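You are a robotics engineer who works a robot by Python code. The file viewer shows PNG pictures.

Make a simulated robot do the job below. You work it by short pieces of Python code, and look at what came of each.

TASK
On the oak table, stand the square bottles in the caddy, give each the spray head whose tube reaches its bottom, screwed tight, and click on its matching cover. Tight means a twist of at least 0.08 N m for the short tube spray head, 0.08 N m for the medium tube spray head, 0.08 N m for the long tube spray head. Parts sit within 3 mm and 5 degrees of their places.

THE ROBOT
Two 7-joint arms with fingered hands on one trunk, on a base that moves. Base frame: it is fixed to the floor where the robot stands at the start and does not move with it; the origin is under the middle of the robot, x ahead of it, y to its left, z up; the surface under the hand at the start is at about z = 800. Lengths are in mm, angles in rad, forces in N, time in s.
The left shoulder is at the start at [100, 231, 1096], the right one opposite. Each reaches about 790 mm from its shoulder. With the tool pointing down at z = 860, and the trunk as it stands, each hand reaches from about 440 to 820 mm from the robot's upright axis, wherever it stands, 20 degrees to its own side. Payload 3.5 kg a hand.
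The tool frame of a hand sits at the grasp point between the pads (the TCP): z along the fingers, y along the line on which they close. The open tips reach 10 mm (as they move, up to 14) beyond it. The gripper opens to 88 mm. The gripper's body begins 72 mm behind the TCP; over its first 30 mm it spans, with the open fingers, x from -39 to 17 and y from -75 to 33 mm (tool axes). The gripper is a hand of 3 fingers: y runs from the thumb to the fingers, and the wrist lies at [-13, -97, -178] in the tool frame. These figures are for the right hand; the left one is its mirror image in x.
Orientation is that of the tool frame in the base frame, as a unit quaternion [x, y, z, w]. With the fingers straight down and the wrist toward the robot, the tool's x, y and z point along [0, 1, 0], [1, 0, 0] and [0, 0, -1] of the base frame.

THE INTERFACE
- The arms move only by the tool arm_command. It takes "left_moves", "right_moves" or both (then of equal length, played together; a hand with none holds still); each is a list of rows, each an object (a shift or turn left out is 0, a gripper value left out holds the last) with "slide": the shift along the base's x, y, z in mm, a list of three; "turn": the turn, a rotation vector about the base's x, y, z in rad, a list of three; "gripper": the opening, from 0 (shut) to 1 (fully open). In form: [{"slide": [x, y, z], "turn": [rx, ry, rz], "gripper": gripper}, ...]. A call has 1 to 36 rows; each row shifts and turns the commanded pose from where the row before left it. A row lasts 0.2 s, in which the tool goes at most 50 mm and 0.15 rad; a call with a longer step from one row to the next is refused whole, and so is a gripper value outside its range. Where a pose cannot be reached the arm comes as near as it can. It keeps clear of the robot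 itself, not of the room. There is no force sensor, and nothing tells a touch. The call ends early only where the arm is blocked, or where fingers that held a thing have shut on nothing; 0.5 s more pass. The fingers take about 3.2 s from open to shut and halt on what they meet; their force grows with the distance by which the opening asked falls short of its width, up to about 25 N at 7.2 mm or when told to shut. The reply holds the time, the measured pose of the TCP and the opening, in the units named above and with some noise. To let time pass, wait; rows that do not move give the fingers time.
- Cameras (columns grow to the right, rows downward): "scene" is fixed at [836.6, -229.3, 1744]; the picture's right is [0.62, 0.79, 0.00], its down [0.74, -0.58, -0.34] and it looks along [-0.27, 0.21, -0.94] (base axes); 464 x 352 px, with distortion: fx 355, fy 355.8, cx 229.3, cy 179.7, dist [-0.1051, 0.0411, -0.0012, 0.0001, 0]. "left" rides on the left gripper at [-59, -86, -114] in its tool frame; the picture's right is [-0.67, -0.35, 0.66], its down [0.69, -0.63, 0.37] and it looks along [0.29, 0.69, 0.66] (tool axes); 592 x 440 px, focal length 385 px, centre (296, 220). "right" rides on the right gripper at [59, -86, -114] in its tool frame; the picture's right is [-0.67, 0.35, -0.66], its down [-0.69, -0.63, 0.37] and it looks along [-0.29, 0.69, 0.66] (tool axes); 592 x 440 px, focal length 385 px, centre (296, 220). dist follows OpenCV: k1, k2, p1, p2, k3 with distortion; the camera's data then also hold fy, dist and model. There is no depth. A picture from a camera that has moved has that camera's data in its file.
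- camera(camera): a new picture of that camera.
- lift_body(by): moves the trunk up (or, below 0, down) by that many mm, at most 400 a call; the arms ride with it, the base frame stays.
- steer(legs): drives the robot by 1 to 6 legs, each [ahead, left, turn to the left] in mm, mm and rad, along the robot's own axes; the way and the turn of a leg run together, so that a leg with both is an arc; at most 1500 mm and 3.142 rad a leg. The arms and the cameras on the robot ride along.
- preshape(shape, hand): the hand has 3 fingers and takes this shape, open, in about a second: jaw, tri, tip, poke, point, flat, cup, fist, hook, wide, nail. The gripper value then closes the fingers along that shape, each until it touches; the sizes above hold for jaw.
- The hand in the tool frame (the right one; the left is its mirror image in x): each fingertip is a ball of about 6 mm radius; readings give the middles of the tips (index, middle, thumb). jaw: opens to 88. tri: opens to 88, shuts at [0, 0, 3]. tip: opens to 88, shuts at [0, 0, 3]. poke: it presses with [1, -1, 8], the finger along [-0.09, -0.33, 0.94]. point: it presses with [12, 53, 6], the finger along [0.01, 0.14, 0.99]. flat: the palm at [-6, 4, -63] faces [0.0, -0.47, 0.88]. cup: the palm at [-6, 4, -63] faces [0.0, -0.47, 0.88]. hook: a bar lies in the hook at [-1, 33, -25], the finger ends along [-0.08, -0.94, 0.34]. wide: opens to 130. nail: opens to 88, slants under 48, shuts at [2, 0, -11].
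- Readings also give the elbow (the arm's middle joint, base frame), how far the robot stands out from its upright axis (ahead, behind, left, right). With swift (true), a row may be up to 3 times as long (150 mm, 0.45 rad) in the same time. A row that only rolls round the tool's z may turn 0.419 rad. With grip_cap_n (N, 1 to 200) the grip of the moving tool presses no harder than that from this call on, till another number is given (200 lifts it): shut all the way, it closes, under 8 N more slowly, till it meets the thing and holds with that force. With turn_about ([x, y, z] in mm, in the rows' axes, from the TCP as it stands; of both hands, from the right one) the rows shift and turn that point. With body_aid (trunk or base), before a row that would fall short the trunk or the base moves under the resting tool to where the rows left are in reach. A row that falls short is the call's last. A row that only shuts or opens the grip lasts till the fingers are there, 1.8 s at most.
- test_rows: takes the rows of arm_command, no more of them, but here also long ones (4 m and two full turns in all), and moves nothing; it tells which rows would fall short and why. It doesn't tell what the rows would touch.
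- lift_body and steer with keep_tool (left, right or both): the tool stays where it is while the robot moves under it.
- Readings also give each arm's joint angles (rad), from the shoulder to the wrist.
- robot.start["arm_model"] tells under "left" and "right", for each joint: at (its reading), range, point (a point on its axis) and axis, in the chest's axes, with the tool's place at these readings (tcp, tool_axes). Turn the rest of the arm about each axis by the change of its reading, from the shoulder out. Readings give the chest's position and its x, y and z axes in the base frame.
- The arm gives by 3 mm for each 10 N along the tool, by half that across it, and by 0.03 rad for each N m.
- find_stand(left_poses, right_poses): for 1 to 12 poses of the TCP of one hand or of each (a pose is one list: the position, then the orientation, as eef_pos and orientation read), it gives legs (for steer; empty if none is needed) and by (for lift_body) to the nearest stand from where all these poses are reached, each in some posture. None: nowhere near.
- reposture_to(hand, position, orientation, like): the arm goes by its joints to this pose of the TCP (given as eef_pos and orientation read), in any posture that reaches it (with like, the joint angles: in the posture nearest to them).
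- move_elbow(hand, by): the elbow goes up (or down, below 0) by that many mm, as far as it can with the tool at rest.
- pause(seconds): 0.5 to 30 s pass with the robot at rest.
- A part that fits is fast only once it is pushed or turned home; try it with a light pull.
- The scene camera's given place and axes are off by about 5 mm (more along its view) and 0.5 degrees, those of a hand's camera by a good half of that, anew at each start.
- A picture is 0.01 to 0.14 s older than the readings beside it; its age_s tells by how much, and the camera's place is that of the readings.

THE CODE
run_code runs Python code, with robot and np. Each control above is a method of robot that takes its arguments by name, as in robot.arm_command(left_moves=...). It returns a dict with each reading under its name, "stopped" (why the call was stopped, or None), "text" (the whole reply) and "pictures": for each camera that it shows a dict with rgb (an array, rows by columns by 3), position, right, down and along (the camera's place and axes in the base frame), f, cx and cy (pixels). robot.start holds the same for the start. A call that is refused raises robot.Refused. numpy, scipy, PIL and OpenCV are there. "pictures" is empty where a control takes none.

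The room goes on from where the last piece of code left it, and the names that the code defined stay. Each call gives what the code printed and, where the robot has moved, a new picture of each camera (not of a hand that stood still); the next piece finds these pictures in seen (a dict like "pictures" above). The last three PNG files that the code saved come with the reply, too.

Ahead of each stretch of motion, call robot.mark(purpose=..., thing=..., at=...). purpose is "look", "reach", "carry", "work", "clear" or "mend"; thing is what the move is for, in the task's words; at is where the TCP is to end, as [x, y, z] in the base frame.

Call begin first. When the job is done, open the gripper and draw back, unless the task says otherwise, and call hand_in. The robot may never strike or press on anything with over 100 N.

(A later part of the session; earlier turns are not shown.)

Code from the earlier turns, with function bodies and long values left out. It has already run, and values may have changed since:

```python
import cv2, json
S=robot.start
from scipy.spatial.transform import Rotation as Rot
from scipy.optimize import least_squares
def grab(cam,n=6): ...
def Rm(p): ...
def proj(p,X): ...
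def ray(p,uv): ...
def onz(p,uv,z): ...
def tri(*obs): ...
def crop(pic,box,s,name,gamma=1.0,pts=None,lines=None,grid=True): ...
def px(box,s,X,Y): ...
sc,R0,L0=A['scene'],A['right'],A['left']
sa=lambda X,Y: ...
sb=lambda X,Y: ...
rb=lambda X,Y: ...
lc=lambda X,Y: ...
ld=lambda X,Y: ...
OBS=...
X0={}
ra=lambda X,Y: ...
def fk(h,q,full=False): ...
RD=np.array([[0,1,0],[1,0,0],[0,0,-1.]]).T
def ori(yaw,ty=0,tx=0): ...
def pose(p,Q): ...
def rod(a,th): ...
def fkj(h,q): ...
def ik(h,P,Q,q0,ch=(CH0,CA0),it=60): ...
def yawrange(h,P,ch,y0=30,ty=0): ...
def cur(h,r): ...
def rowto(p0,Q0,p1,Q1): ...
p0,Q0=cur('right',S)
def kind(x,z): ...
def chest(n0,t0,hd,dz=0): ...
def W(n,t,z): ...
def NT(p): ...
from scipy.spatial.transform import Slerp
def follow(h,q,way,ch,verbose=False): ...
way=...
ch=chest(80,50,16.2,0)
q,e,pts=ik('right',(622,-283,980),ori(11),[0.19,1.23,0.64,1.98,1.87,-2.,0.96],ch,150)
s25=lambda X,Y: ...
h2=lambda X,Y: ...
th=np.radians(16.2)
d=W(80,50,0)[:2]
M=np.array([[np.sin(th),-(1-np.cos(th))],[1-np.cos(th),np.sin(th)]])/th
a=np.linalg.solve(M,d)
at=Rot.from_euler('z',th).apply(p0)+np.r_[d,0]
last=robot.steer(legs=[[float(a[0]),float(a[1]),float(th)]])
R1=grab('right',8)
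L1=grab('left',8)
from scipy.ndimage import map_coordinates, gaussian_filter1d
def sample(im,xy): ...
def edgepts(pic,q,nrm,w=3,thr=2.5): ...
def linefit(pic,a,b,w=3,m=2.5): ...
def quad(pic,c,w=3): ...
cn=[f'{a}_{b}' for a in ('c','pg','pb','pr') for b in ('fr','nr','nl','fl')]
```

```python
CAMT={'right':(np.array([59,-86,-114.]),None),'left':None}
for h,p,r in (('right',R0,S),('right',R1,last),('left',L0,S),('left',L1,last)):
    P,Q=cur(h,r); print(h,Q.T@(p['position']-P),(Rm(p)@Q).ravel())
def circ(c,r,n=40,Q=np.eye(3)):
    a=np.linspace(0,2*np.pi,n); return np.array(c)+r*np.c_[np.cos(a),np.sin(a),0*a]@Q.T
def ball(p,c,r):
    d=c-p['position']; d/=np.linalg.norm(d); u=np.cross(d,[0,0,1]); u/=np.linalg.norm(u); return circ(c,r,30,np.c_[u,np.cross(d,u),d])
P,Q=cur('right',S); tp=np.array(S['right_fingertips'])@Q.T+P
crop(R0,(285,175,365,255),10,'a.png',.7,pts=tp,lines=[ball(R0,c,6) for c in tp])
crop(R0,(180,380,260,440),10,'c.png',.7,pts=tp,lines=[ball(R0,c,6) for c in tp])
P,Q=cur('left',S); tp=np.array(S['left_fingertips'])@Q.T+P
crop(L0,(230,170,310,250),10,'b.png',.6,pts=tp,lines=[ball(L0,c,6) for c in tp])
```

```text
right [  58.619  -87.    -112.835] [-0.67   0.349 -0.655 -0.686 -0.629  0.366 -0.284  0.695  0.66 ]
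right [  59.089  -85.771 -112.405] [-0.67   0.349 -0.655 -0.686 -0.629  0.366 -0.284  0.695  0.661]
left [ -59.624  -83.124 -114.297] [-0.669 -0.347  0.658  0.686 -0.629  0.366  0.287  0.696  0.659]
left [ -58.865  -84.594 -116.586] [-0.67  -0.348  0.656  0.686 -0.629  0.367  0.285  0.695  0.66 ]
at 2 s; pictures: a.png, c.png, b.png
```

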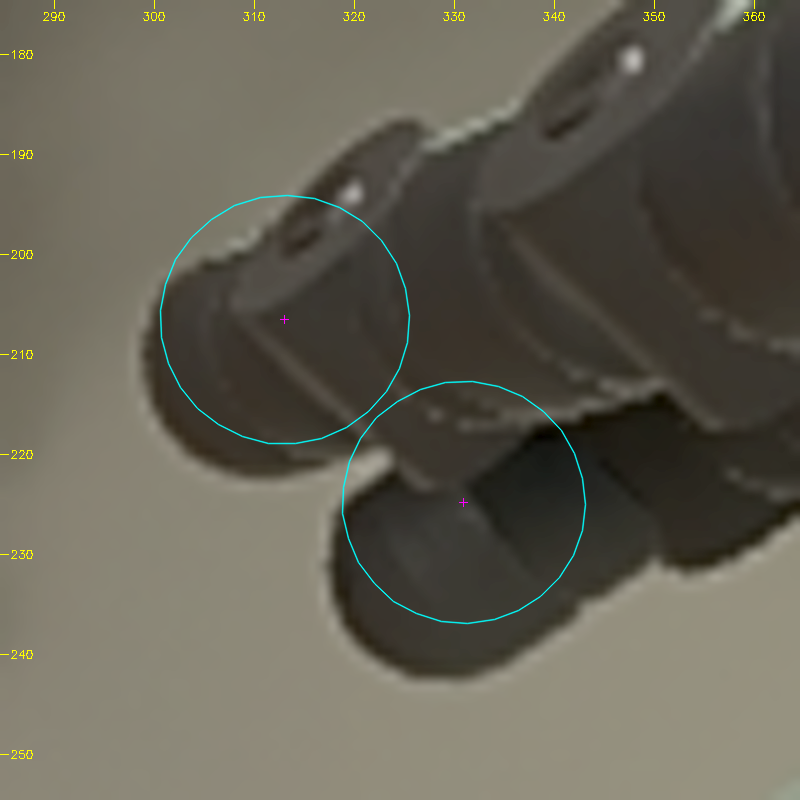

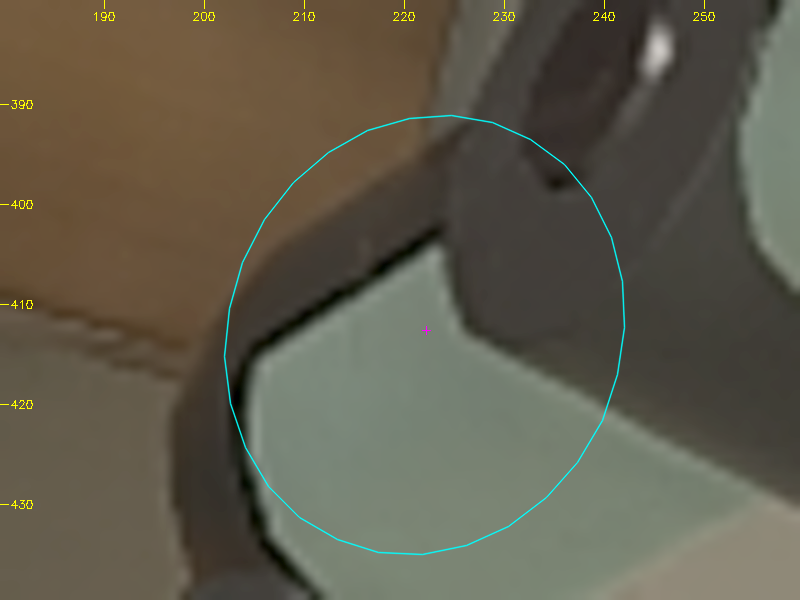

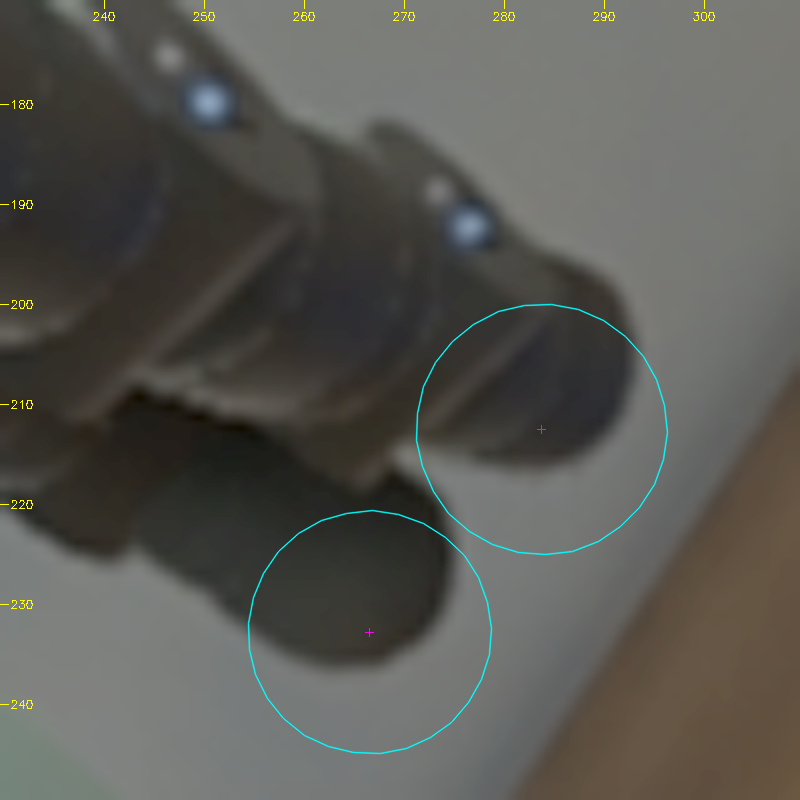

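```python
def orth(M):
    u,_,v=np.linalg.svd(M); return u@v
CT={'right':(np.array([59,-86,-114.]),orth(np.array([[-.670,.349,-.655],[-.686,-.629,.366],[-.284,.695,.6605]]))),
    'left':(np.array([-59,-86,-114.]),orth(np.array([[-.670,-.348,.656],[.686,-.629,.366],[.285,.695,.660]])))}
def corr(p,*ds):
    q=dict(p); Rr=orth(Rm(p)); c=np.array(p['position'],float)
    for d in ds:
        c=c+Rr.T@d[:3]; Rr=cv2.Rodrigues(np.array(d[3:])/1000.)[0]@Rr
    q['position']=c; q['right'],q['down'],q['along']=Rr; return q
def toolcam(h,p=None):
    c,Rr=CT[h]; return dict(position=c,right=Rr[0],down=Rr[1],along=Rr[2],f=384.6,cx=296.,cy=220.,rgb=None if p is None else p['rgb'])
def caddy(c):
    cx,cy,yaw,z,Wd,L,sp,wg,wb,wr=c; Z=Rot.from_euler('z',yaw,degrees=True).as_matrix(); o={}
    for a,(t,w,l) in {'c':(0,Wd,L),'pg':(-sp,wg,wg),'pb':(0,wb,wb),'pr':(sp,wr,wr)}.items():
        for b,(i,j) in {'fr':(1,-1),'nr':(-1,-1),'nl':(-1,1),'fl':(1,1)}.items(): o[a+'_'+b]=Z@[i*w/2,t+j*l/2,0]+[cx,cy,z]
        o[a]=Z@[0,t,0]+[cx,cy,z]
    return o
V={}
def addview(name,cam,p,stand=1): V[name]=dict(cam=cam,p=p,stand=stand,obs={})
for n,c,p,s in [('sc','scene',sc,1),('R0','right',R0,0),('L0','left',L0,0),('R1','right',R1,1),('L1','left',L1,1)]: addview(n,c,p,s)
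for k,o in OBS.items():
    for p,uv in o:
        n=[n for n in V if V[n]['p'] is p][0]; V[n]['obs'][k]=(uv,.5)
del V['R0']['obs']['board_nl']
for n in ('sc','L0','R1'):
    for a in ('c','pg','pb','pr'):
        ks=[a+'_'+b for b in ('fr','nr','nl','fl')]
        c0=[V[n]['obs'][k][0] for k in ks] if n!='R1' else proj(R1,[X0[k] for k in ks])+[-4.7,3.5]
        for k,x,x0 in zip(ks,quad(V[n]['p'],c0,2.5),c0):
            if x is not None and np.linalg.norm(x-x0)<2: V[n]['obs'][k]=(x,.25)
f=lambda X,Y:px((490,50),7,X,Y)
for k,uv in {'c_fl':f(133,619),'c_nl':f(508,858),'pr_fl':f(315,602),'pr_fr':f(489,448),'pr_nr':f(667,541),'pr_nl':f(485,700),'pb_fl':f(592,332)}.items(): V['L1']['obs'][k]=(uv,.4)
f=lambda X,Y:px((0,0),10,X,Y)
for k,uv in {'c_nr':f(245,299),'c_fr':f(543,29),'pg_nr':f(188,160)}.items(): V['R0']['obs'][k]=(uv,.3)
f=lambda X,Y:px((30,270),3.6,X,Y)
for k,uv in {'board_fl':f(537,45),'board_nl':f(62,540),'bluecov':f(293,398),'rack_fl':f(754,93),'rack_nl':f(678,194),'h1':f(865,188),'tube1':f(668,250),'blue':f(659,405)}.items(): V['R1']['obs'][k]=(uv,.5)
TIPOBS={'right':[([4.9,48.8,1.9],(310.6,210.6)),([-8.8,50.1,2.7],(329.0,231.0))],'left':[([-5.3,49.3,1.8],(281.6,205.0)),([9.0,50.2,3.6],(263.3,225.0))]}
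SAMEZ=[['board_nl','board_nr','board_fl'],['h1','h2','h3'],['rack_fl','rack_nl','rack_nr','rack_fr']]
B=dict(scene=np.zeros(6),right=np.zeros(6),left=np.zeros(6),st=np.zeros(3),cad=np.array([720,88,17.2,838,73,183,58,42,36,30.]))
for k in X0:
    if k not in cn: B[k]=X0[k].copy()
def viewcam(n,B):
    v=V[n]; p=corr(v['p'],B[v['cam']],*([B['v_'+n]] if 'v_'+n in B else []))
    if v['stand']==0:
        Z=rod([0,0,1],B['st'][2]/1000); p['position']=Z@p['position']+[*B['st'][:2],0]
        for k in ('right','down','along'): p[k]=Z@p[k]
    return p
VS=[.4,1.0]
def BA(verbose=True):
    global B,CAD
    for n in V:
        if V[n]['cam']!='scene' and 'v_'+n not in B: B['v_'+n]=np.zeros(6)
    ks=list(B); ix=np.cumsum([0]+[len(B[k]) for k in ks]); un=lambda x:{k:x[ix[i]:ix[i+1]] for i,k in enumerate(ks)}
    def res(x,rep=False):
        b=un(x); cd=caddy(b['cad']); r=[b['scene']/[5,5,10,9,9,9],b['right']/[2.5,2.5,3,5,5,5],b['left']/[2.5,2.5,3,5,5,5],b['st']/[2,2,3]]
        for n,v in V.items():
            if 'v_'+n in b: r.append(b['v_'+n]/np.repeat(VS,3))
            if not v['obs']: continue
            e=proj(viewcam(n,b),[cd[k] if k in cd else b[k] for k in v['obs']])-np.array([o[0] for o in v['obs'].values()])
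            if rep: print(n,'rms',np.sqrt((e**2).mean()).round(2),b.get('v_'+n,np.zeros(0)).round(1),{k:ee.round(1) for k,ee in zip(v['obs'],e) if np.abs(ee).max()>1})
            r.append((e/np.array([o[1] for o in v['obs'].values()])[:,None]).ravel())
        for h in TIPOBS: r.append((proj(corr(toolcam(h),b[h]),[o[0] for o in TIPOBS[h]])-[o[1] for o in TIPOBS[h]]).ravel()/1.5)
        for g in SAMEZ: z=np.array([b[k][2] for k in g]); r.append((z-z.mean())/.1)
        return np.concatenate(r)
    s=least_squares(res,np.concatenate([B[k] for k in ks]),loss='soft_l1',f_scale=2,max_nfev=25)
    B=un(s.x); CAD=caddy(B['cad']); sd=un(np.sqrt(np.diag(np.linalg.pinv(s.jac.T@s.jac))))
    if verbose:
        res(s.x,True)
        for k in B:
            if k[:2]!='v_': print(k,B[k].round(1),'+-',sd[k].round(1))
BA()
```

```text
sc rms 0.41 [] {'pb_fr': array([-0.6,  1.2])}
R0 rms 0.28 [-0.1 -0.  -0.  -0.1  0.3  0.1] {}
L0 rms 0.9 [ 0.2 -0.   0.1  0.4 -0.1 -0.2] {'c_nr': array([-0.5,  1.4]), 'c_nl': array([-1. ,  1.2]), 'pb_fr': array([ 1.3, -3.1]), 'pb_nr': array([ 1.9, -1.8]), 'pb_nl': array([ 1.4, -1.3]), 'pb_fl': array([ 0.2, -1.5])}
R1 rms 0.93 [ 0.1  0.1  0.1  0.  -0.3 -0.2] {'c_fr': array([-0.6, -1. ]), 'c_nr': array([-1.6, -0.8]), 'c_fl': array([-1.4, -1.7]), 'pb_fr': array([2.5, 1.7]), 'pb_nr': array([1.9, 2.1]), 'pb_nl': array([1.2, 1.6]), 'pb_fl': array([2.3, 1.1])}
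L1 rms 1.15 [-0.2  0.  -0.1 -0.3  0.2  0. ] {'c_fl': array([-2. ,  1.4]), 'c_nl': array([-1.8,  1.6]), 'pb_fl': array([ 1.2, -2.2])}
scene [ 1.5  0.5 20.6  0.7 -1.4 -4.6] +- [3.4 3.8 3.6 4.5 3.7 3.6]
right [ 0.3 -0.2  3.6 -5.3 -0.2 -2.6] +- [0.8 0.8 2.2 3.4 3.  2.3]
left [ 0.2  0.8 -2.4  3.6  0.5 -2.7] +- [0.9 0.9 2.3 3.8 3.5 2.4]
st [-0.5 -0.7  2.5] +- [1.1 1.4 1.7]
cad [720.3  89.3  16.5 836.1  72.3 183.1  57.5  42.4  37.9  30.6] +- [3.2 1.2 0.2 3.9 0.7 1.4 0.4 0.3 0.5 0.3]
board_nl [ 544.  -144.9  811.5] +- [2.4 1.4 4.2]
board_nr [ 588.2 -417.5  811.5] +- [3.  3.  4.2]
board_fl [ 738.1 -112.6  811.5] +- [3.4 1.4 4.2]
bluecov [ 597.4 -150.8  843.2] +- [2.6 1.3 4. ]
h1 [ 717.2 -197.   952.8] +- [3.  1.5 3. ]
h2 [ 726.5 -256.2  952.8] +- [3.2 1.9 3. ]
h3 [ 736.  -314.2  952.7] +- [3.3 2.2 3. ]
blue [ 654.4 -213.   898.1] +- [2.8 1.6 3.6]
red [ 623.2 -278.6  882.5] +- [2.9 2.  3.9]
green [ 686.8 -345.2  913.9] +- [3.2 2.4 3.5]
rack_fl [ 734.3 -161.9  910.4] +- [3.2 1.4 3.3]
rack_nl [ 691.9 -169.1  910.4] +- [2.9 1.4 3.3]
rack_nr [ 719.9 -347.8  910.4] +- [3.3 2.5 3.3]
rack_fr [ 762.6 -341.5  910.4] +- [3.6 2.5 3.3]
tube1 [ 718.2 -196.7  840.4] +- [3.3 1.7 4.1]
at 2 s; pictures: none, as the robot has not moved
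```

```python
def caddy(c):
    cx,cy,yaw,z,Wd,L,tg,tb,tr,wg,wb,wr=c; Z=rod([0,0,1],np.radians(yaw)); o={}
    for a,(t,w,l) in {'c':(0,Wd,L),'pg':(tg,wg,wg),'pb':(tb,wb,wb),'pr':(tr,wr,wr)}.items():
        for b,(i,j) in {'fr':(1,-1),'nr':(-1,-1),'nl':(-1,1),'fl':(1,1)}.items(): o[a+'_'+b]=Z@[i*w/2,t+j*l/2,0]+[cx,cy,z]
        o[a]=Z@[0,t,0]+[cx,cy,z]
    return o
B['cad']=np.array([720,89,17,836,73,183,-55,5,60,42,36,30.])
BA()
def bottle(c,yaw,w,hb,ht,Q=None,rn=9):
    Z=rod([0,0,1],np.radians(yaw)) if Q is None else Q; c=np.array(c,float)
    sq=np.array([[1,1,0],[1,-1,0],[-1,-1,0],[-1,1,0],[1,1,0]])*w/2
    L=[sq@Z.T+c,(sq+[0,0,hb])@Z.T+c,circ(c+Z@[0,0,ht],rn,Q=Z)]
    return L+[np.array([s,s+[0,0,hb]])@Z.T+c for s in sq[:4]]
zb=B['board_nl'][2]
BY={'red':11,'blue':17,'green':51}; BW={'red':28,'blue':34,'green':40}
LL=sum([bottle([*B[k][:2],zb],BY[k],BW[k],B[k][2]-zb-22,B[k][2]-zb) for k in BY],[])
crop(viewcam('R0',B),(90,130,270,260),6,'a.png',.7,lines=LL)
crop(viewcam('R1',B),(150,350,240,420),10,'b.png',.7,lines=LL)
crop(viewcam('sc',B),(130,225,210,305),11,'c.png',.7,lines=LL)
```

```text
sc rms 0.19 [] {}
R0 rms 0.21 [ 0.   0.   0.1  0.1 -0.1 -0.2] {}
L0 rms 0.22 [ 0.   0.1 -0.   0.3 -0.1 -0.2] {}
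R1 rms 0.21 [ 0.1 -0.  -0.  -0.1 -0.3  0.1] {}
L1 rms 0.16 [-0.  -0.  -0.  -0.1  0.1  0.1] {}
scene [ 3.  -0.2 14.6  4.9  0.3 -5.4] +- [3.4 3.7 3.4 4.4 3.7 3.4]
right [-0.7 -0.9  2.1 -1.6 -6.5 -1.3] +- [0.8 0.8 2.  3.1 3.  2.2]
left [ 0.2  0.9 -1.   3.5 -0.  -0.8] +- [0.8 0.8 2.2 3.5 3.2 2.2]
st [-1.   0.2 -0.3] +- [1.1 1.3 1.6]
cad [723.7  86.8  16.6 832.4  72.4 183.8 -56.    4.9  59.9  42.9  36.9  30.9] +- [3.  1.1 0.2 3.6 0.5 1.2 0.4 0.2 0.4 0.3 0.3 0.2]
board_nl [ 544.7 -147.2  806.8] +- [2.2 1.3 4. ]
board_nr [ 589.1 -423.   806.8] +- [2.8 2.9 4. ]
board_fl [ 741.7 -115.2  806.8] +- [3.2 1.3 3.9]
bluecov [ 598.7 -153.   839.9] +- [2.4 1.3 3.7]
h1 [ 719.6 -199.7  950.4] +- [2.8 1.4 2.8]
h2 [ 729.  -259.4  950.4] +- [3.  1.8 2.8]
h3 [ 738.5 -318.2  950.4] +- [3.1 2.1 2.8]
blue [ 656.  -215.9  895.4] +- [2.7 1.5 3.3]
red [ 624.7 -281.9  879.1] +- [2.7 1.9 3.6]
green [ 688.9 -349.6  911. ] +- [3.  2.3 3.3]
rack_fl [ 737.3 -164.5  907.3] +- [3.  1.3 3.1]
rack_nl [ 694.3 -171.6  907.3] +- [2.7 1.3 3.1]
rack_nr [ 722.4 -352.4  907.3] +- [3.1 2.4 3.1]
rack_fr [ 765.6 -346.2  907.3] +- [3.4 2.4 3.1]
tube1 [ 721.4 -200.1  836.1] +- [3.2 1.6 3.8]
at 2 s; pictures: a.png, b.png, c.png
```

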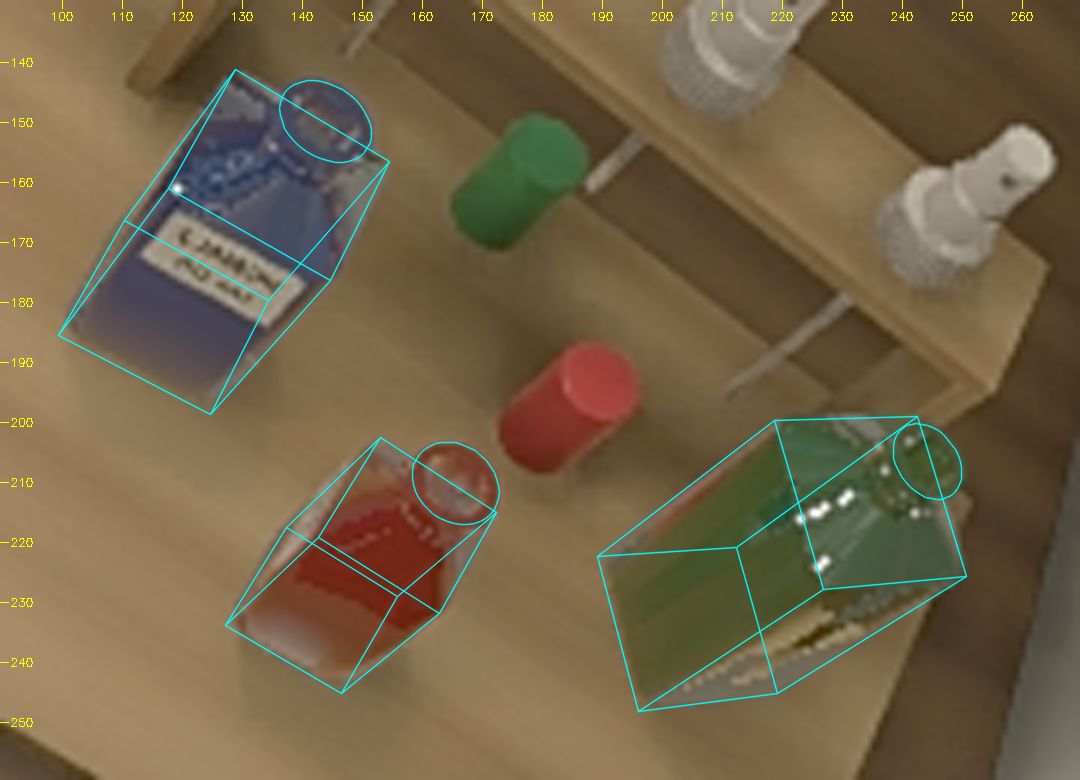

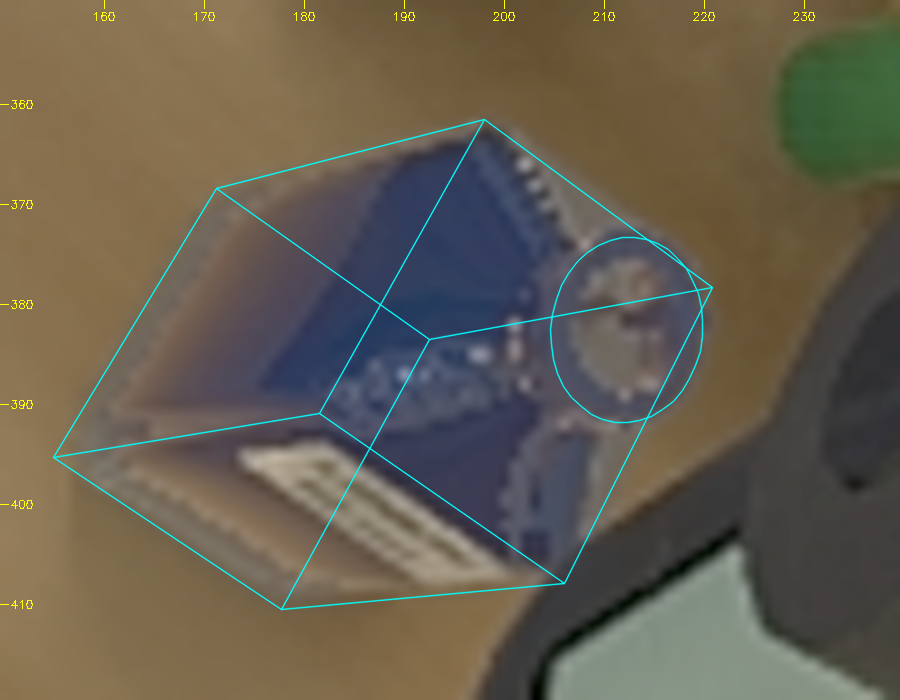

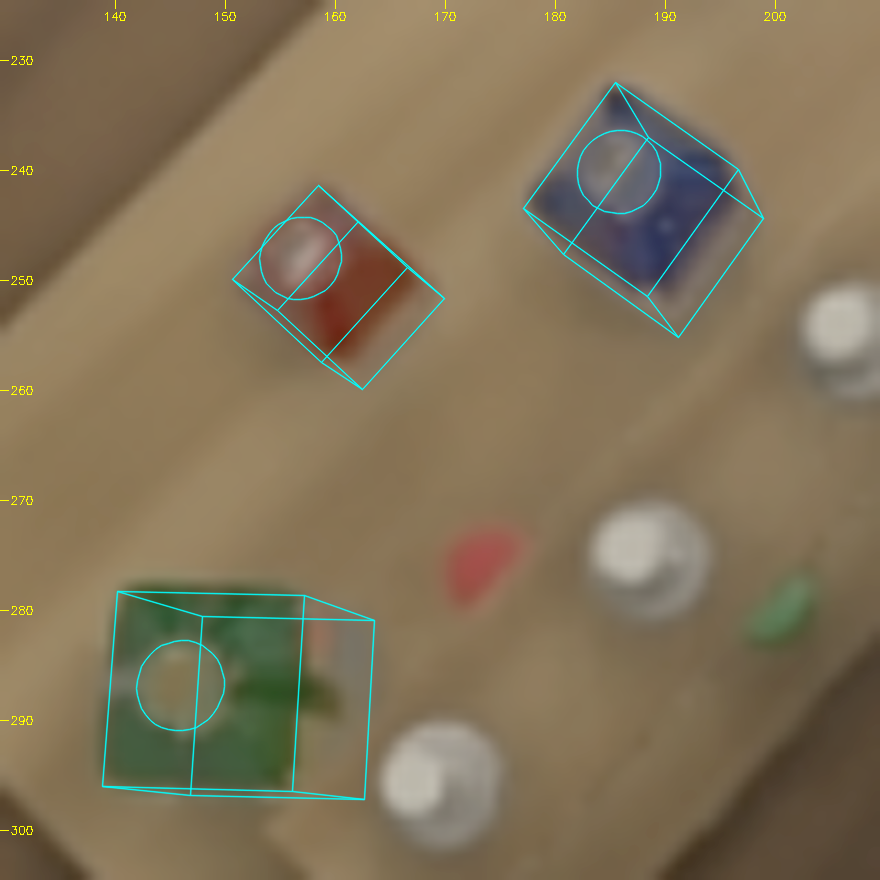

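```python
CH=(np.array(last['chest position']),orth(np.array(last['chest axes']).T))
qn=np.array(last['right_joint angles'])
tgt=np.array([648,-216,985.]); Qt=ori(107)
p0,Q0=cur('right',last)
print(robot.test_rows(right_moves=[rowto(p0,Q0,tgt,Qt),rowto(tgt,Qt,(656,-216,860),Qt)])['text'])
for seed in ([0.6,1.3,0.2,1.2,2.6,-1.7,-1.0],[0.6,1.0,0.2,1.2,2.2,-1.7,-1.0]):
    q,e,pts=ik('right',tgt,Qt,seed,CH,100); print(q,e,NT(pts[3]))
    for s in np.linspace(0,1,6):
        P,Q,pt=fk('right',qn+(q-qn)*s,True); print('  ',(CH[1]@P+CH[0]).round(0),'elbow',NT(CH[1]@pt[3]+CH[0]).round(0),'wrist',NT(CH[1]@pt[5]+CH[0]).round(0))
    follow('right',q,[('b',(656,-216,860),Qt),('u',(656,-216,960),Qt),('c',(722,91,920),Qt),('c',(722,91,860),Qt)],CH,True)
```

```text
right hand would fall short: row 1 (row 1: joint 5 at its end (1 is at the shoulder); short by 17.0 mm and 0.122 rad; another posture of the arm reaches the last pose; with body_aid the robot looks for a place from which the rows are in reach)
right fingertips at the last pose, as now bent (base frame): [[636.0, -171.0, 859.0], [649.0, -166.0, 858.0], [670.0, -264.0, 859.0]]
[ 0.919  1.521 -0.411  1.31   2.832 -2.051 -0.71 ] 26.193722610431234 [ 303.264 -458.616 1038.76 ]
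   [ 565. -122. 1171.] elbow [ 151. -396. 1293.] wrist [ 411. -287. 1349.]
   [ 583. -172. 1157.] elbow [ 166. -431. 1254.] wrist [ 429. -355. 1340.]
   [ 601. -212. 1126.] elbow [ 187. -457. 1212.] wrist [ 453. -415. 1313.]
   [ 619. -236. 1081.] elbow [ 214. -473. 1169.] wrist [ 483. -461. 1269.]
   [ 638. -243. 1027.] elbow [ 246. -477. 1126.] wrist [ 520. -489. 1213.]
   [ 654. -230.  970.] elbow [ 281. -471. 1086.] wrist [ 560. -496. 1151.]
b 0.0 [ 0.81  1.33 -0.44  1.24  2.68 -1.99 -0.89] [ 298. -459. 1027.]
u 3.9 [ 0.91  1.32 -0.21  1.25  2.83 -2.36 -0.48] [ 313. -454. 1039.]
c 0.0 [ 1.42  0.6  -0.42  0.88  2.18 -2.07 -0.45] [ 462. -269. 1021.]
c 0.0 [ 1.32  0.55 -0.41  0.85  2.06 -1.97 -0.58] [ 455. -265.  991.]
[ 0.918  1.521 -0.411  1.309  2.832 -2.05  -0.711] 26.220657606172203 [ 303.306 -458.573 1038.59 ]
   [ 565. -122. 1171.] elbow [ 151. -396. 1293.] wrist [ 411. -287. 1349.]
   [ 583. -172. 1157.] elbow [ 166. -431. 1254.] wrist [ 429. -355. 1340.]
   [ 601. -212. 1126.] elbow [ 187. -457. 1212.] wrist [ 453. -415. 1313.]
   [ 620. -236. 1081.] elbow [ 214. -473. 1169.] wrist [ 483. -461. 1269.]
   [ 638. -243. 1027.] elbow [ 246. -477. 1127.] wrist [ 520. -489. 1213.]
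   [ 654. -230.  970.] elbow [ 281. -471. 1086.] wrist [ 560. -496. 1151.]
b 0.0 [ 0.81  1.33 -0.44  1.24  2.68 -1.99 -0.89] [ 298. -459. 1027.]
u 3.9 [ 0.91  1.32 -0.21  1.25  2.83 -2.36 -0.48] [ 313. -454. 1039.]
c 0.0 [ 1.42  0.6  -0.42  0.88  2.18 -2.07 -0.45] [ 462. -269. 1021.]
c 0.0 [ 1.32  0.55 -0.41  0.85  2.06 -1.97 -0.58] [ 455. -265.  991.]
at 2 s; pictures: scene
```

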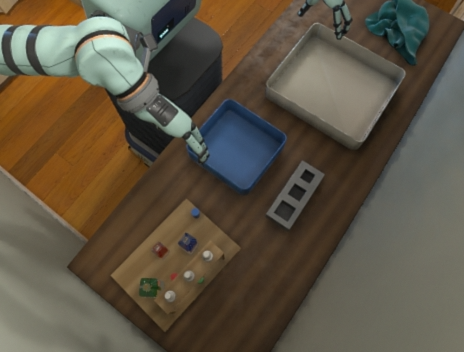

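```python
CMD={h:list(cur(h,last)) for h in ('right','left')}
for h,p in (('right',R1),('left',L1)):
    Q=orth(Rm(p)).T@CT[h][1]; P=p['position']-Q@CT[h][0]; print(h,P,CMD[h][0],Rot.from_matrix(Q@RD.T).as_rotvec(),Rot.from_matrix(CMD[h][1]@RD.T).as_rotvec())
def mkrows(h,way,v=40,w=.13,n=None,ease=True,blend=True):
    """way: list of (P,Q[,grip]); returns rows along a smoothed path"""
    P,Q=CMD[h]; Ps=[P];Qs=[Q];G=[None]
    for wp in way: Ps.append(np.array(wp[0],float)); Qs.append(wp[1]); G.append(wp[2] if len(wp)>2 else None)
    seg=[max(np.linalg.norm(Ps[i+1]-Ps[i])/v,Rot.from_matrix(Qs[i+1]@Qs[i].T).magnitude()/w,1e-3) for i in range(len(way))]
    cs=np.r_[0,np.cumsum(seg)]; tot=cs[-1]
    prof=lambda n:np.minimum(1,np.minimum(np.arange(1,n+1),np.arange(n,0,-1))/2.5) if ease else np.ones(n)
    if n is None:
        n=1
        while prof(n).sum()<tot: n+=1
    s=np.cumsum(prof(n))/prof(n).sum()*tot; s[-1]=tot
    sl=Slerp(cs,Rot.from_matrix(np.array(Qs))); rows=[]; pp,qq=P,Q
    for si in s:
        p=np.array([np.interp(si,cs,np.array(Ps)[:,k]) for k in range(3)]); q=sl(min(si,tot)).as_matrix()
        r=rowto(pp,qq,p,q); g=G[min(len(way),max(1,np.searchsorted(cs,si)))]
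        if g is not None: r['gripper']=float(g)
        rows.append(r); pp,qq=p,q
    return rows
def test(h,way):
    P,Q=CMD[h]; rows=[]
    for wp in way: rows.append(rowto(P,Q,wp[0],wp[1])); P,Q=np.array(wp[0],float),wp[1]
    return robot.test_rows(**{h+'_moves':rows})['text'].split('\n')[0]
for y1,z1 in ((70,980),(80,960),(90,950)):
    w_=[((625,-205,z1),ori(y1)),((656,-216,912),ori(107)),((656,-216,860),ori(107)),((656,-216,910),ori(107)),((650,-120,915),ori(107)),((722,91,900),ori(107)),((722,91,860),ori(107))]
    print(y1,z1,test('right',w_))
# left pose candidates
tg=np.array([[*CAD[k][:2],z] for k in ('pg','pr') for z in (830,960)])
for yaw,ty,tx,P in [(-70,0,0,W(700,130,925)),(-55,0,0,W(715,130,925)),(-55,0,-20,W(730,130,925)),(-55,0,20,W(730,130,925))]:
    Q=ori(yaw,ty,tx); c=dict(toolcam('left')); c['position']=P+Q@CT['left'][0]; c['right'],c['down'],c['along']=CT['left'][1]@Q.T
    print(yaw,ty,tx,'z',Q[:,2],'cam',NT(c['position']).round(0),proj(c,tg).round(0).tolist(),test('left',[(P,Q)]))
```

```text
right [ 568.424 -122.462 1167.637] [ 568.2 -122.6 1169.2] [0.002 0.003 0.271] [0.003 0.003 0.271]
left [ 507.505  286.583 1131.41 ] [ 506.1  286.1 1128.8] [-0.     0.002  0.273] [0.    0.003 0.274]
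70 980 every row is in reach
80 960 every row is in reach
90 950 every row is in reach
-70 0 0 z [ 0.  0. -1.] cam [ 635.  212. 1039.] [[262.0, 103.0], [157.0, 20.0], [293.0, 163.0], [167.0, 74.0]] every row is in reach
-55 0 0 z [ 0.  0. -1.] cam [ 631.  192. 1039.] [[325.0, 38.0], [225.0, -73.0], [348.0, 114.0], [228.0, -2.0]] every row is in reach
-55 0 -20 z [ 0.196 -0.28  -0.94 ] cam [ 636.  224. 1003.] [[407.0, 102.0], [320.0, 7.0], [422.0, 161.0], [309.0, 48.0]] every row is in reach
-55 0 20 z [-0.196  0.28  -0.94 ] cam [ 661.  151. 1062.] [[258.0, -62.0], [121.0, -240.0], [301.0, 41.0], [163.0, -109.0]] every row is in reach
at 2 s; pictures: scene
```

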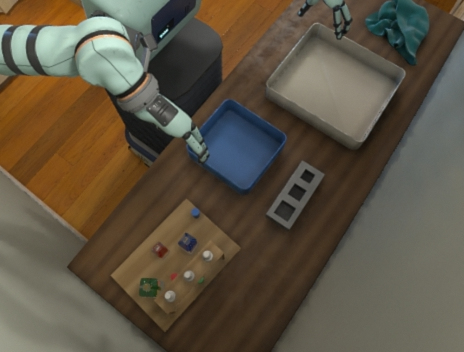

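```python
LOG=[]
def campose(h,p):
    Q=orth(Rm(p)).T@CT[h][1]; return p['position']-Q@CT[h][0],Q
def report(h='right'):
    P,Q=cur(h,last)
    print(h,'stop',last['stopped'],'t',last['time'],'P',P,'dP',(P-CMD[h][0]).round(1),'dR',(Rot.from_matrix(Q@CMD[h][1].T).as_rotvec()*1000).round(0),'w',last[h+'_gripper_width'],'tips',last[h+'_fingertips'])
    print('  q',last[h+'_joint angles'],'elbow',NT(np.array(last[h+'_elbow'])).round(0),'chest',last['chest position'])
def go(way,h='right',v=40,w=.13,n=None,ease=True,**kw):
    global last
    rows=mkrows(h,way,v,w,n,ease)
    for i in range(0,len(rows),36):
        last=robot.arm_command(**{h+'_moves':rows[i:i+36]},**kw)
        if last['stopped']: print(last['text']); break
    CMD[h]=[np.array(way[-1][0],float),way[-1][1]]
    report(h); LOG.append((h,CMD[h][0].copy(),CMD[h][1].copy(),{k:v for k,v in last.items() if k!='pictures'}))
    if last['stopped']: CMD[h]=list(cur(h,last)); raise RuntimeError('stopped')
def grip(g,h='right',n=1,**kw):
    global last
    last=robot.arm_command(**{h+'_moves':[{'gripper':float(g)}]*n},**kw); report(h)
def mark(p,t,at): robot.mark(purpose=p,thing=t,at=[float(x) for x in at])
for h,p in (('right',R1),('left',L1)):
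    P,Q=campose(h,p); CMD[h]=[(P+CMD[h][0])/2,ori(np.degrees(.273))]
PL,QL=W(745,100,925),ori(-62,0,-30)
c=dict(toolcam('left')); c['position']=PL+QL@CT['left'][0]; c['right'],c['down'],c['along']=CT['left'][1]@QL.T
print(NT(c['position']),proj(c,tg).round(0).tolist())
wl=[(W(700,115,1010),ori(-40,0,-20),.3),(PL,QL,.3)]
print(test('left',wl)); follow('left',np.array(last['left_joint angles']),[('l',a,b) for a,b,_ in wl],CH,True)
wr=[((632,-207,965),ori(80),.62)]
print(test('right',wr))
n=max(len(mkrows('left',wl)),len(mkrows('right',wr))); print(n)
mark('reach','blue square bottle',wr[-1][0])
last=robot.arm_command(left_moves=mkrows('left',wl,n=n),right_moves=mkrows('right',wr,n=n))
CMD['left']=[PL,QL]; CMD['right']=[np.array(wr[-1][0],float),wr[-1][1]]
report('right');report('left')
```

```text
[660.36  216.634 980.727] [[429.0, 159.0], [339.0, 68.0], [450.0, 212.0], [328.0, 93.0]]
every row is in reach
l 0.0 [ 1.35  0.88 -0.65  1.6   1.77 -1.16  0.23] [ 439.  437. 1034.]
l 0.1 [ 1.28  0.57 -0.49  1.    2.23 -1.34 -0.68] [455. 365. 979.]
every row is in reach
13
right stop None t 5.6 P [ 631.6 -207.   966.7] dP [-0.4  0.   1.7] dR [ 3.  6. -4.] w 54.0 tips [[4.5, 33.1, 4.0], [-8.9, 34.0, 3.4], [-0.1, -34.4, 1.8]]
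  q [0.929, 1.824, -0.709, 1.621, 2.8, -1.415, -0.696] elbow [ 226. -477. 1149.] chest [102.0, 81.0, 1080.2]
left stop None t 5.6 P [686.  303.6 924.7] dP [-1.5 -0.3 -0.3] dR [ 5. -1.  1.] w 26.6 tips [[-5.2, 18.1, 3.5], [8.5, 19.0, 2.8], [0.3, -20.0, 1.8]]
  q [1.269, 0.59, -0.492, 1.045, 2.224, -1.326, -0.66] elbow [454. 371. 976.] chest [102.0, 81.0, 1080.2]
at 6 s; pictures: scene, right, left
```

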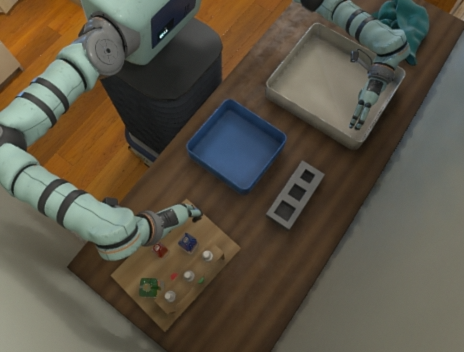

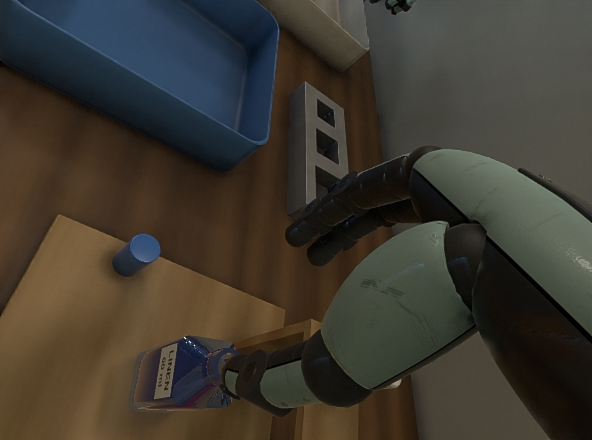

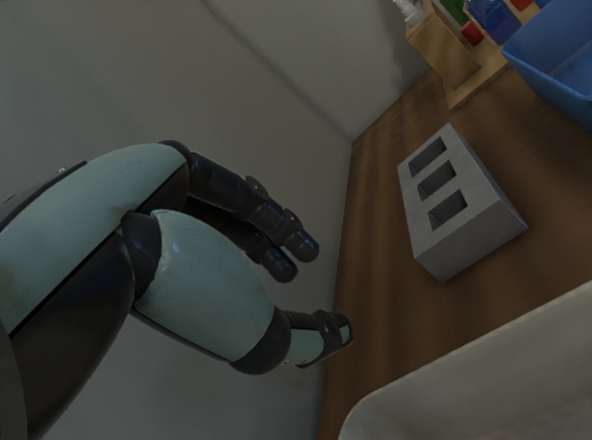

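```python
def snap(name,h,n=6):
    p=grab(h,n); addview(name,h,p); V[name]['last']={k:v for k,v in last.items() if k!='pictures'}; V[name]['cmd']=[x.copy() for x in CMD['right']]
    return viewcam(name,B)
R2=snap('R2','right'); L2=snap('L2','left')
print(campose('right',V['R2']['p'])[0],campose('left',V['L2']['p'])[0])
def allpts(): return [CAD[k] for k in cn]+[B[k] for k in B if k not in('scene','right','left','st','cad') and k[:2]!='v_']
crop(R2,(260,70,380,230),7,'a.png',.7,pts=allpts())
crop(R2,(40,200,340,440),4,'b.png',.7,pts=allpts())
crop(L2,(380,0,550,290),4,'c.png',.7,pts=allpts())
```

```text
[ 630.621 -207.819  966.415] [686.17  303.753 925.09 ]
at 6 s; pictures: a.png, b.png, c.png
```

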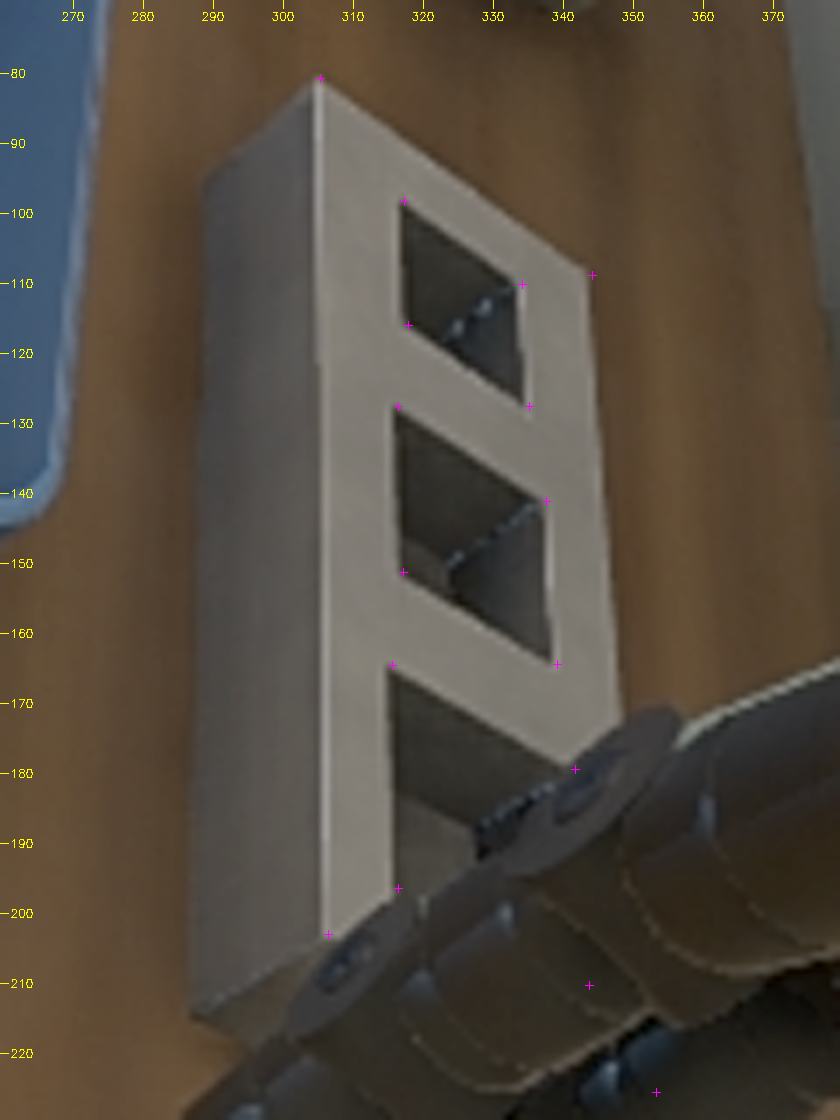

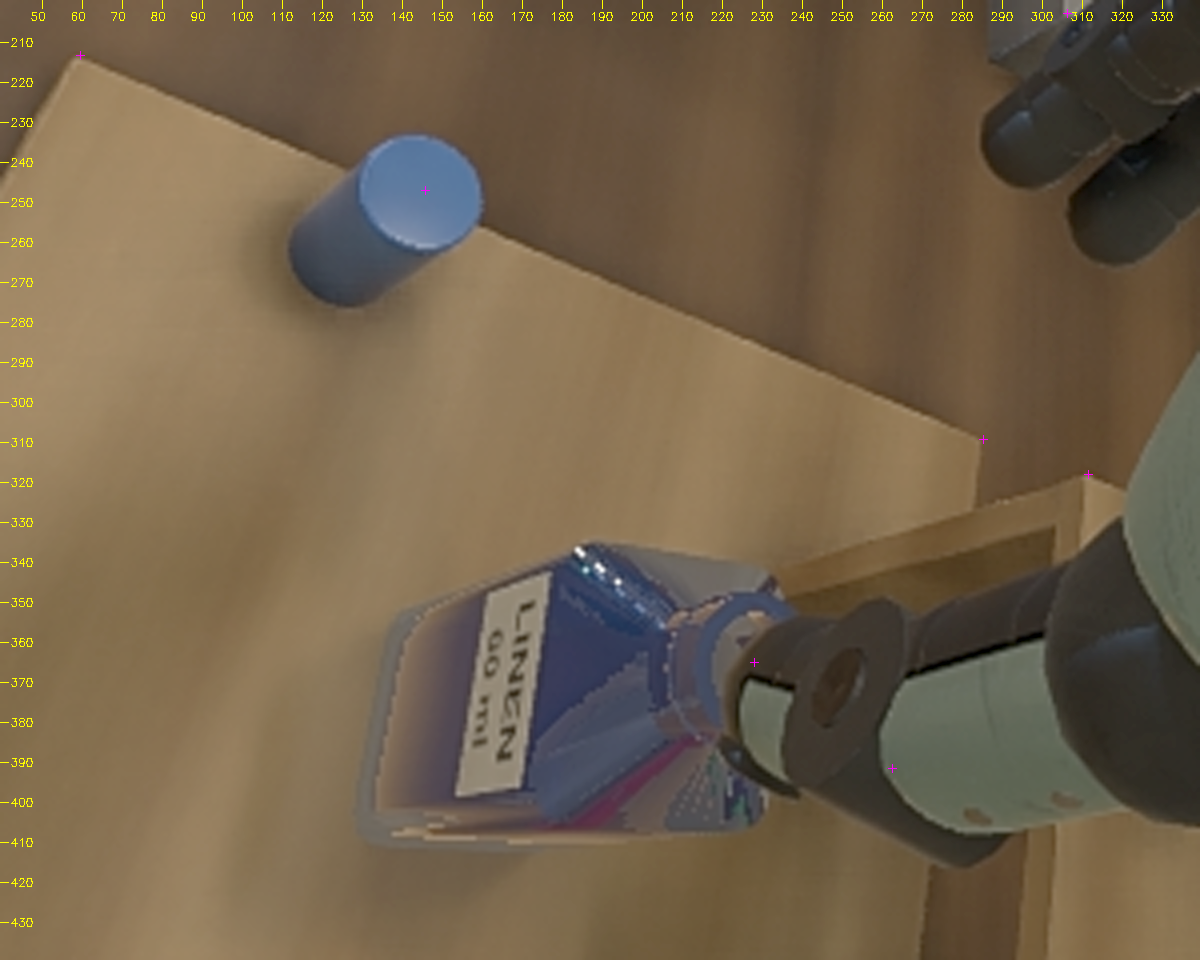

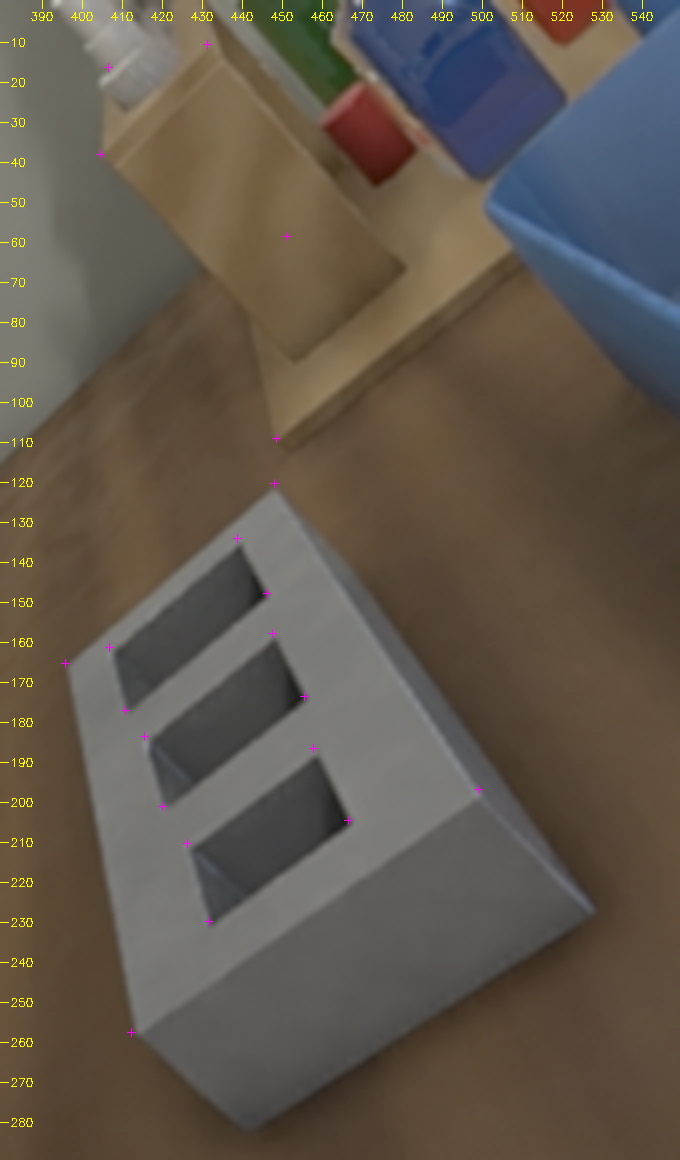

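```python
def autocad(n,which=('c','pg','pb','pr'),skip=()):
    p=viewcam(n,B)
    for a in which:
        ks=[a+'_'+b for b in ('fr','nr','nl','fl')]; c0=proj(p,[CAD[k] for k in ks])
        for k,x,x0 in zip(ks,quad(p,c0,2.5),c0):
            if x is not None and np.linalg.norm(x-x0)<3 and k not in skip: V[n]['obs'][k]=(x,.35)
def man(n,box,s,d,sd=.5):
    for k,(X,Y) in d.items(): V[n]['obs'][k]=(px(box,s,X,Y),sd)
autocad('L2'); autocad('R2',('pb','pr'))
man('R2',(260,70),7,{'c_nl':(317,77),'c_fl':(587,271),'pg_nl':(388,664),'c_nr':(324,935)})
man('R2',(40,200),4,{'board_nl':(74,56),'board_fl':(981,439),'bluecov':(420,192),'rack_nl':(1086,474)})
man('L2',(380,0),4,{'board_fl':(279,440),'rack_fl':(101,155),'rack_nl':(210,47)},.7)
BA()
def zline(p,uv,xy):
    d=ray(p,uv); s=(np.array(xy[:2])-p['position'][:2])@d[:2]/(d[:2]@d[:2]); X=p['position']+s*d
    return round(X[2],1),round(np.linalg.norm(X[:2]-xy[:2]),1)
R2=viewcam('R2',B);L2=viewcam('L2',B);R1c=viewcam('R1',B);R0c=viewcam('R0',B)
print('table',zline(L2,px((380,0),4,246,1134),CAD['c_fl']),zline(L2,px((380,0),4,597,912),CAD['c_nl']),zline(R2,px((260,70),7,188,1018),CAD['c_nr']))
print('floor',zline(R2,px((260,70),7,449,566),CAD['pb_fl']),zline(R1c,px((0,70),6,432,411),CAD['pb_fl']),zline(R1c,px((0,70),6,662,596),CAD['pg_fl']),zline(R1c,px((0,70),6,202,228),CAD['pr_fl']))
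print('tubes',zline(R0c,ra(346,414),B['h1']),zline(R0c,ra(588,549),B['h2']),zline(R0c,ra(726,755),B['h3']))
zb=B['board_nl'][2]
LL=sum([bottle([*B[k][:2],zb],BY[k],BW[k],B[k][2]-zb-22,B[k][2]-zb) for k in BY],[])
crop(R2,(115,320,255,430),7,'a.png',.7,lines=LL)
```

```text
sc rms 0.19 [] {}
R0 rms 0.21 [ 0.  -0.   0.  -0.1 -0.  -0.1] {}
L0 rms 0.23 [ 0.1  0.1  0.   0.3 -0.3 -0.2] {}
R1 rms 0.2 [ 0.1 -0.  -0.1 -0.3 -0.   0.5] {}
L1 rms 0.16 [ 0.   0.1  0.   0.2 -0.  -0.1] {}
R2 rms 0.19 [ 0.   0.1  0.1  0.5 -0.3 -0.5] {}
L2 rms 0.21 [-0.2 -0.1 -0.  -0.4  0.4  0.2] {}
scene [ 2.8 -0.3 14.3  5.7  0.3 -5.9] +- [3.3 3.5 1.9 3.8 3.5 2.7]
right [-0.9 -0.9  2.2 -0.3 -7.4 -1.4] +- [0.6 0.7 1.  2.  1.6 1.7]
left [-0.   1.1 -0.7  2.6 -0.9 -0.7] +- [0.6 0.6 1.  2.3 1.7 1.6]
st [-1.2 -0.1  0. ] +- [0.7 1.1 1.3]
cad [724.1  86.5  16.6 831.5  72.2 184.  -56.    5.   60.   43.   37.   30.9] +- [0.5 0.6 0.1 0.6 0.2 0.4 0.2 0.1 0.2 0.2 0.1 0.1]
board_nl [ 544.7 -147.8  806.2] +- [0.7 0.7 0.8]
board_nr [ 589.1 -423.9  806.2] +- [1.3 1.2 0.8]
board_fl [ 741.9 -115.8  806.2] +- [0.7 0.7 0.8]
bluecov [ 598.8 -153.6  839.1] +- [0.7 0.7 1. ]
h1 [ 719.8 -200.2  950. ] +- [0.9 0.7 0.9]
h2 [ 729.1 -260.1  950. ] +- [1.2 0.9 0.9]
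h3 [ 738.7 -318.9  950. ] +- [1.3 1.  0.9]
blue [ 656.1 -216.4  894.9] +- [1.  0.8 1.4]
red [ 624.8 -282.6  878.5] +- [1.3 0.9 1.7]
green [ 689.  -350.3  910.6] +- [1.4 1.  1.5]
rack_fl [ 737.3 -165.   907. ] +- [0.8 0.7 0.6]
rack_nl [ 694.4 -172.1  907. ] +- [0.6 0.6 0.6]
rack_nr [ 722.5 -353.2  907. ] +- [1.2 1.1 0.6]
rack_fr [ 765.7 -347.   907. ] +- [1.3 1.1 0.6]
tube1 [ 721.6 -200.7  835.5] +- [1.2 0.9 1.4]
table (np.float64(800.2), np.float64(0.3)) (np.float64(800.2), np.float64(0.1)) (np.float64(800.1), np.float64(0.4))
floor (np.float64(807.7), np.float64(0.2)) (np.float64(807.9), np.float64(1.5)) (np.float64(808.1), np.float64(0.8)) (np.float64(808.3), np.float64(0.8))
tubes (np.float64(837.7), np.float64(0.8)) (np.float64(852.0), np.float64(0.5)) (np.float64(821.3), np.float64(0.1))
at 6 s; pictures: a.png
```

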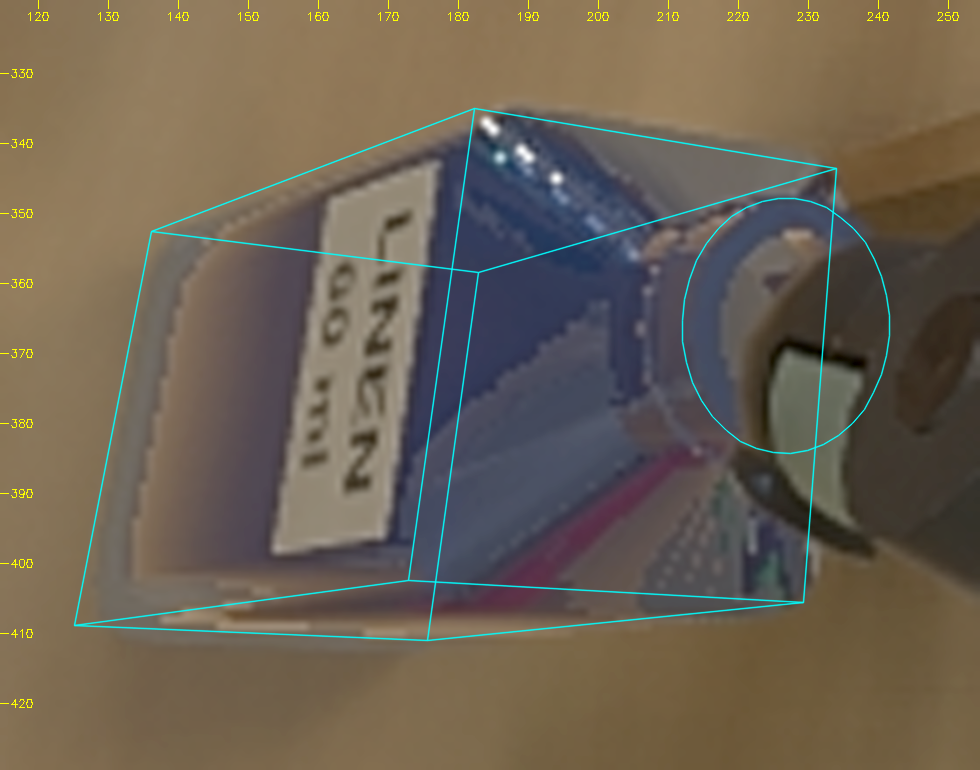

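```python
f=lambda X,Y:px((115,320),7,X,Y)
for a,b in [((440,157),(386,538)),((328,198),(272,554)),((150,260),(101,585))]:
    d=onz(R2,f(*a),850)-onz(R2,f(*b),850); print(np.degrees(np.arctan2(d[1],d[0])))
B['blue'][:2]=[656.8,-216.3]
Qg=ori(107); Pg=np.r_[B['blue'][:2],861]-Qg@[-1,-.5,0]
mark('reach','blue square bottle',Pg)
go([(Pg+[0,0,52],Qg),(Pg,Qg)],v=22)
R3=snap('R3','right')
LL=bottle([*B['blue'][:2],zb],17,34,66,88)
P,Q=campose('right',V['R3']['p']); print(P-CMD['right'][0])
crop(R3,(150,200,400,420),4,'a.png',.7,lines=LL,pts=np.array(last['right_fingertips'])@Q.T+P)
```

```text
107.3030878744102
107.49025118561984
109.60534202584536
right stop None t 7.6 P [ 655.  -215.   861.6] dP [-0.7  1.1  0.6] dR [3. 7. 4.] w 53.9 tips [[4.5, 33.1, 4.0], [-9.7, 33.0, 3.2], [-0.1, -34.4, 1.8]]
  q [0.93, 1.461, -0.724, 1.285, 2.782, -1.822, -1.031] elbow [ 293. -466. 1063.] chest [104.5, 80.6, 1078.9]
[-2.651 -0.032  1.585]
at 8 s; pictures: scene, right, a.png
```

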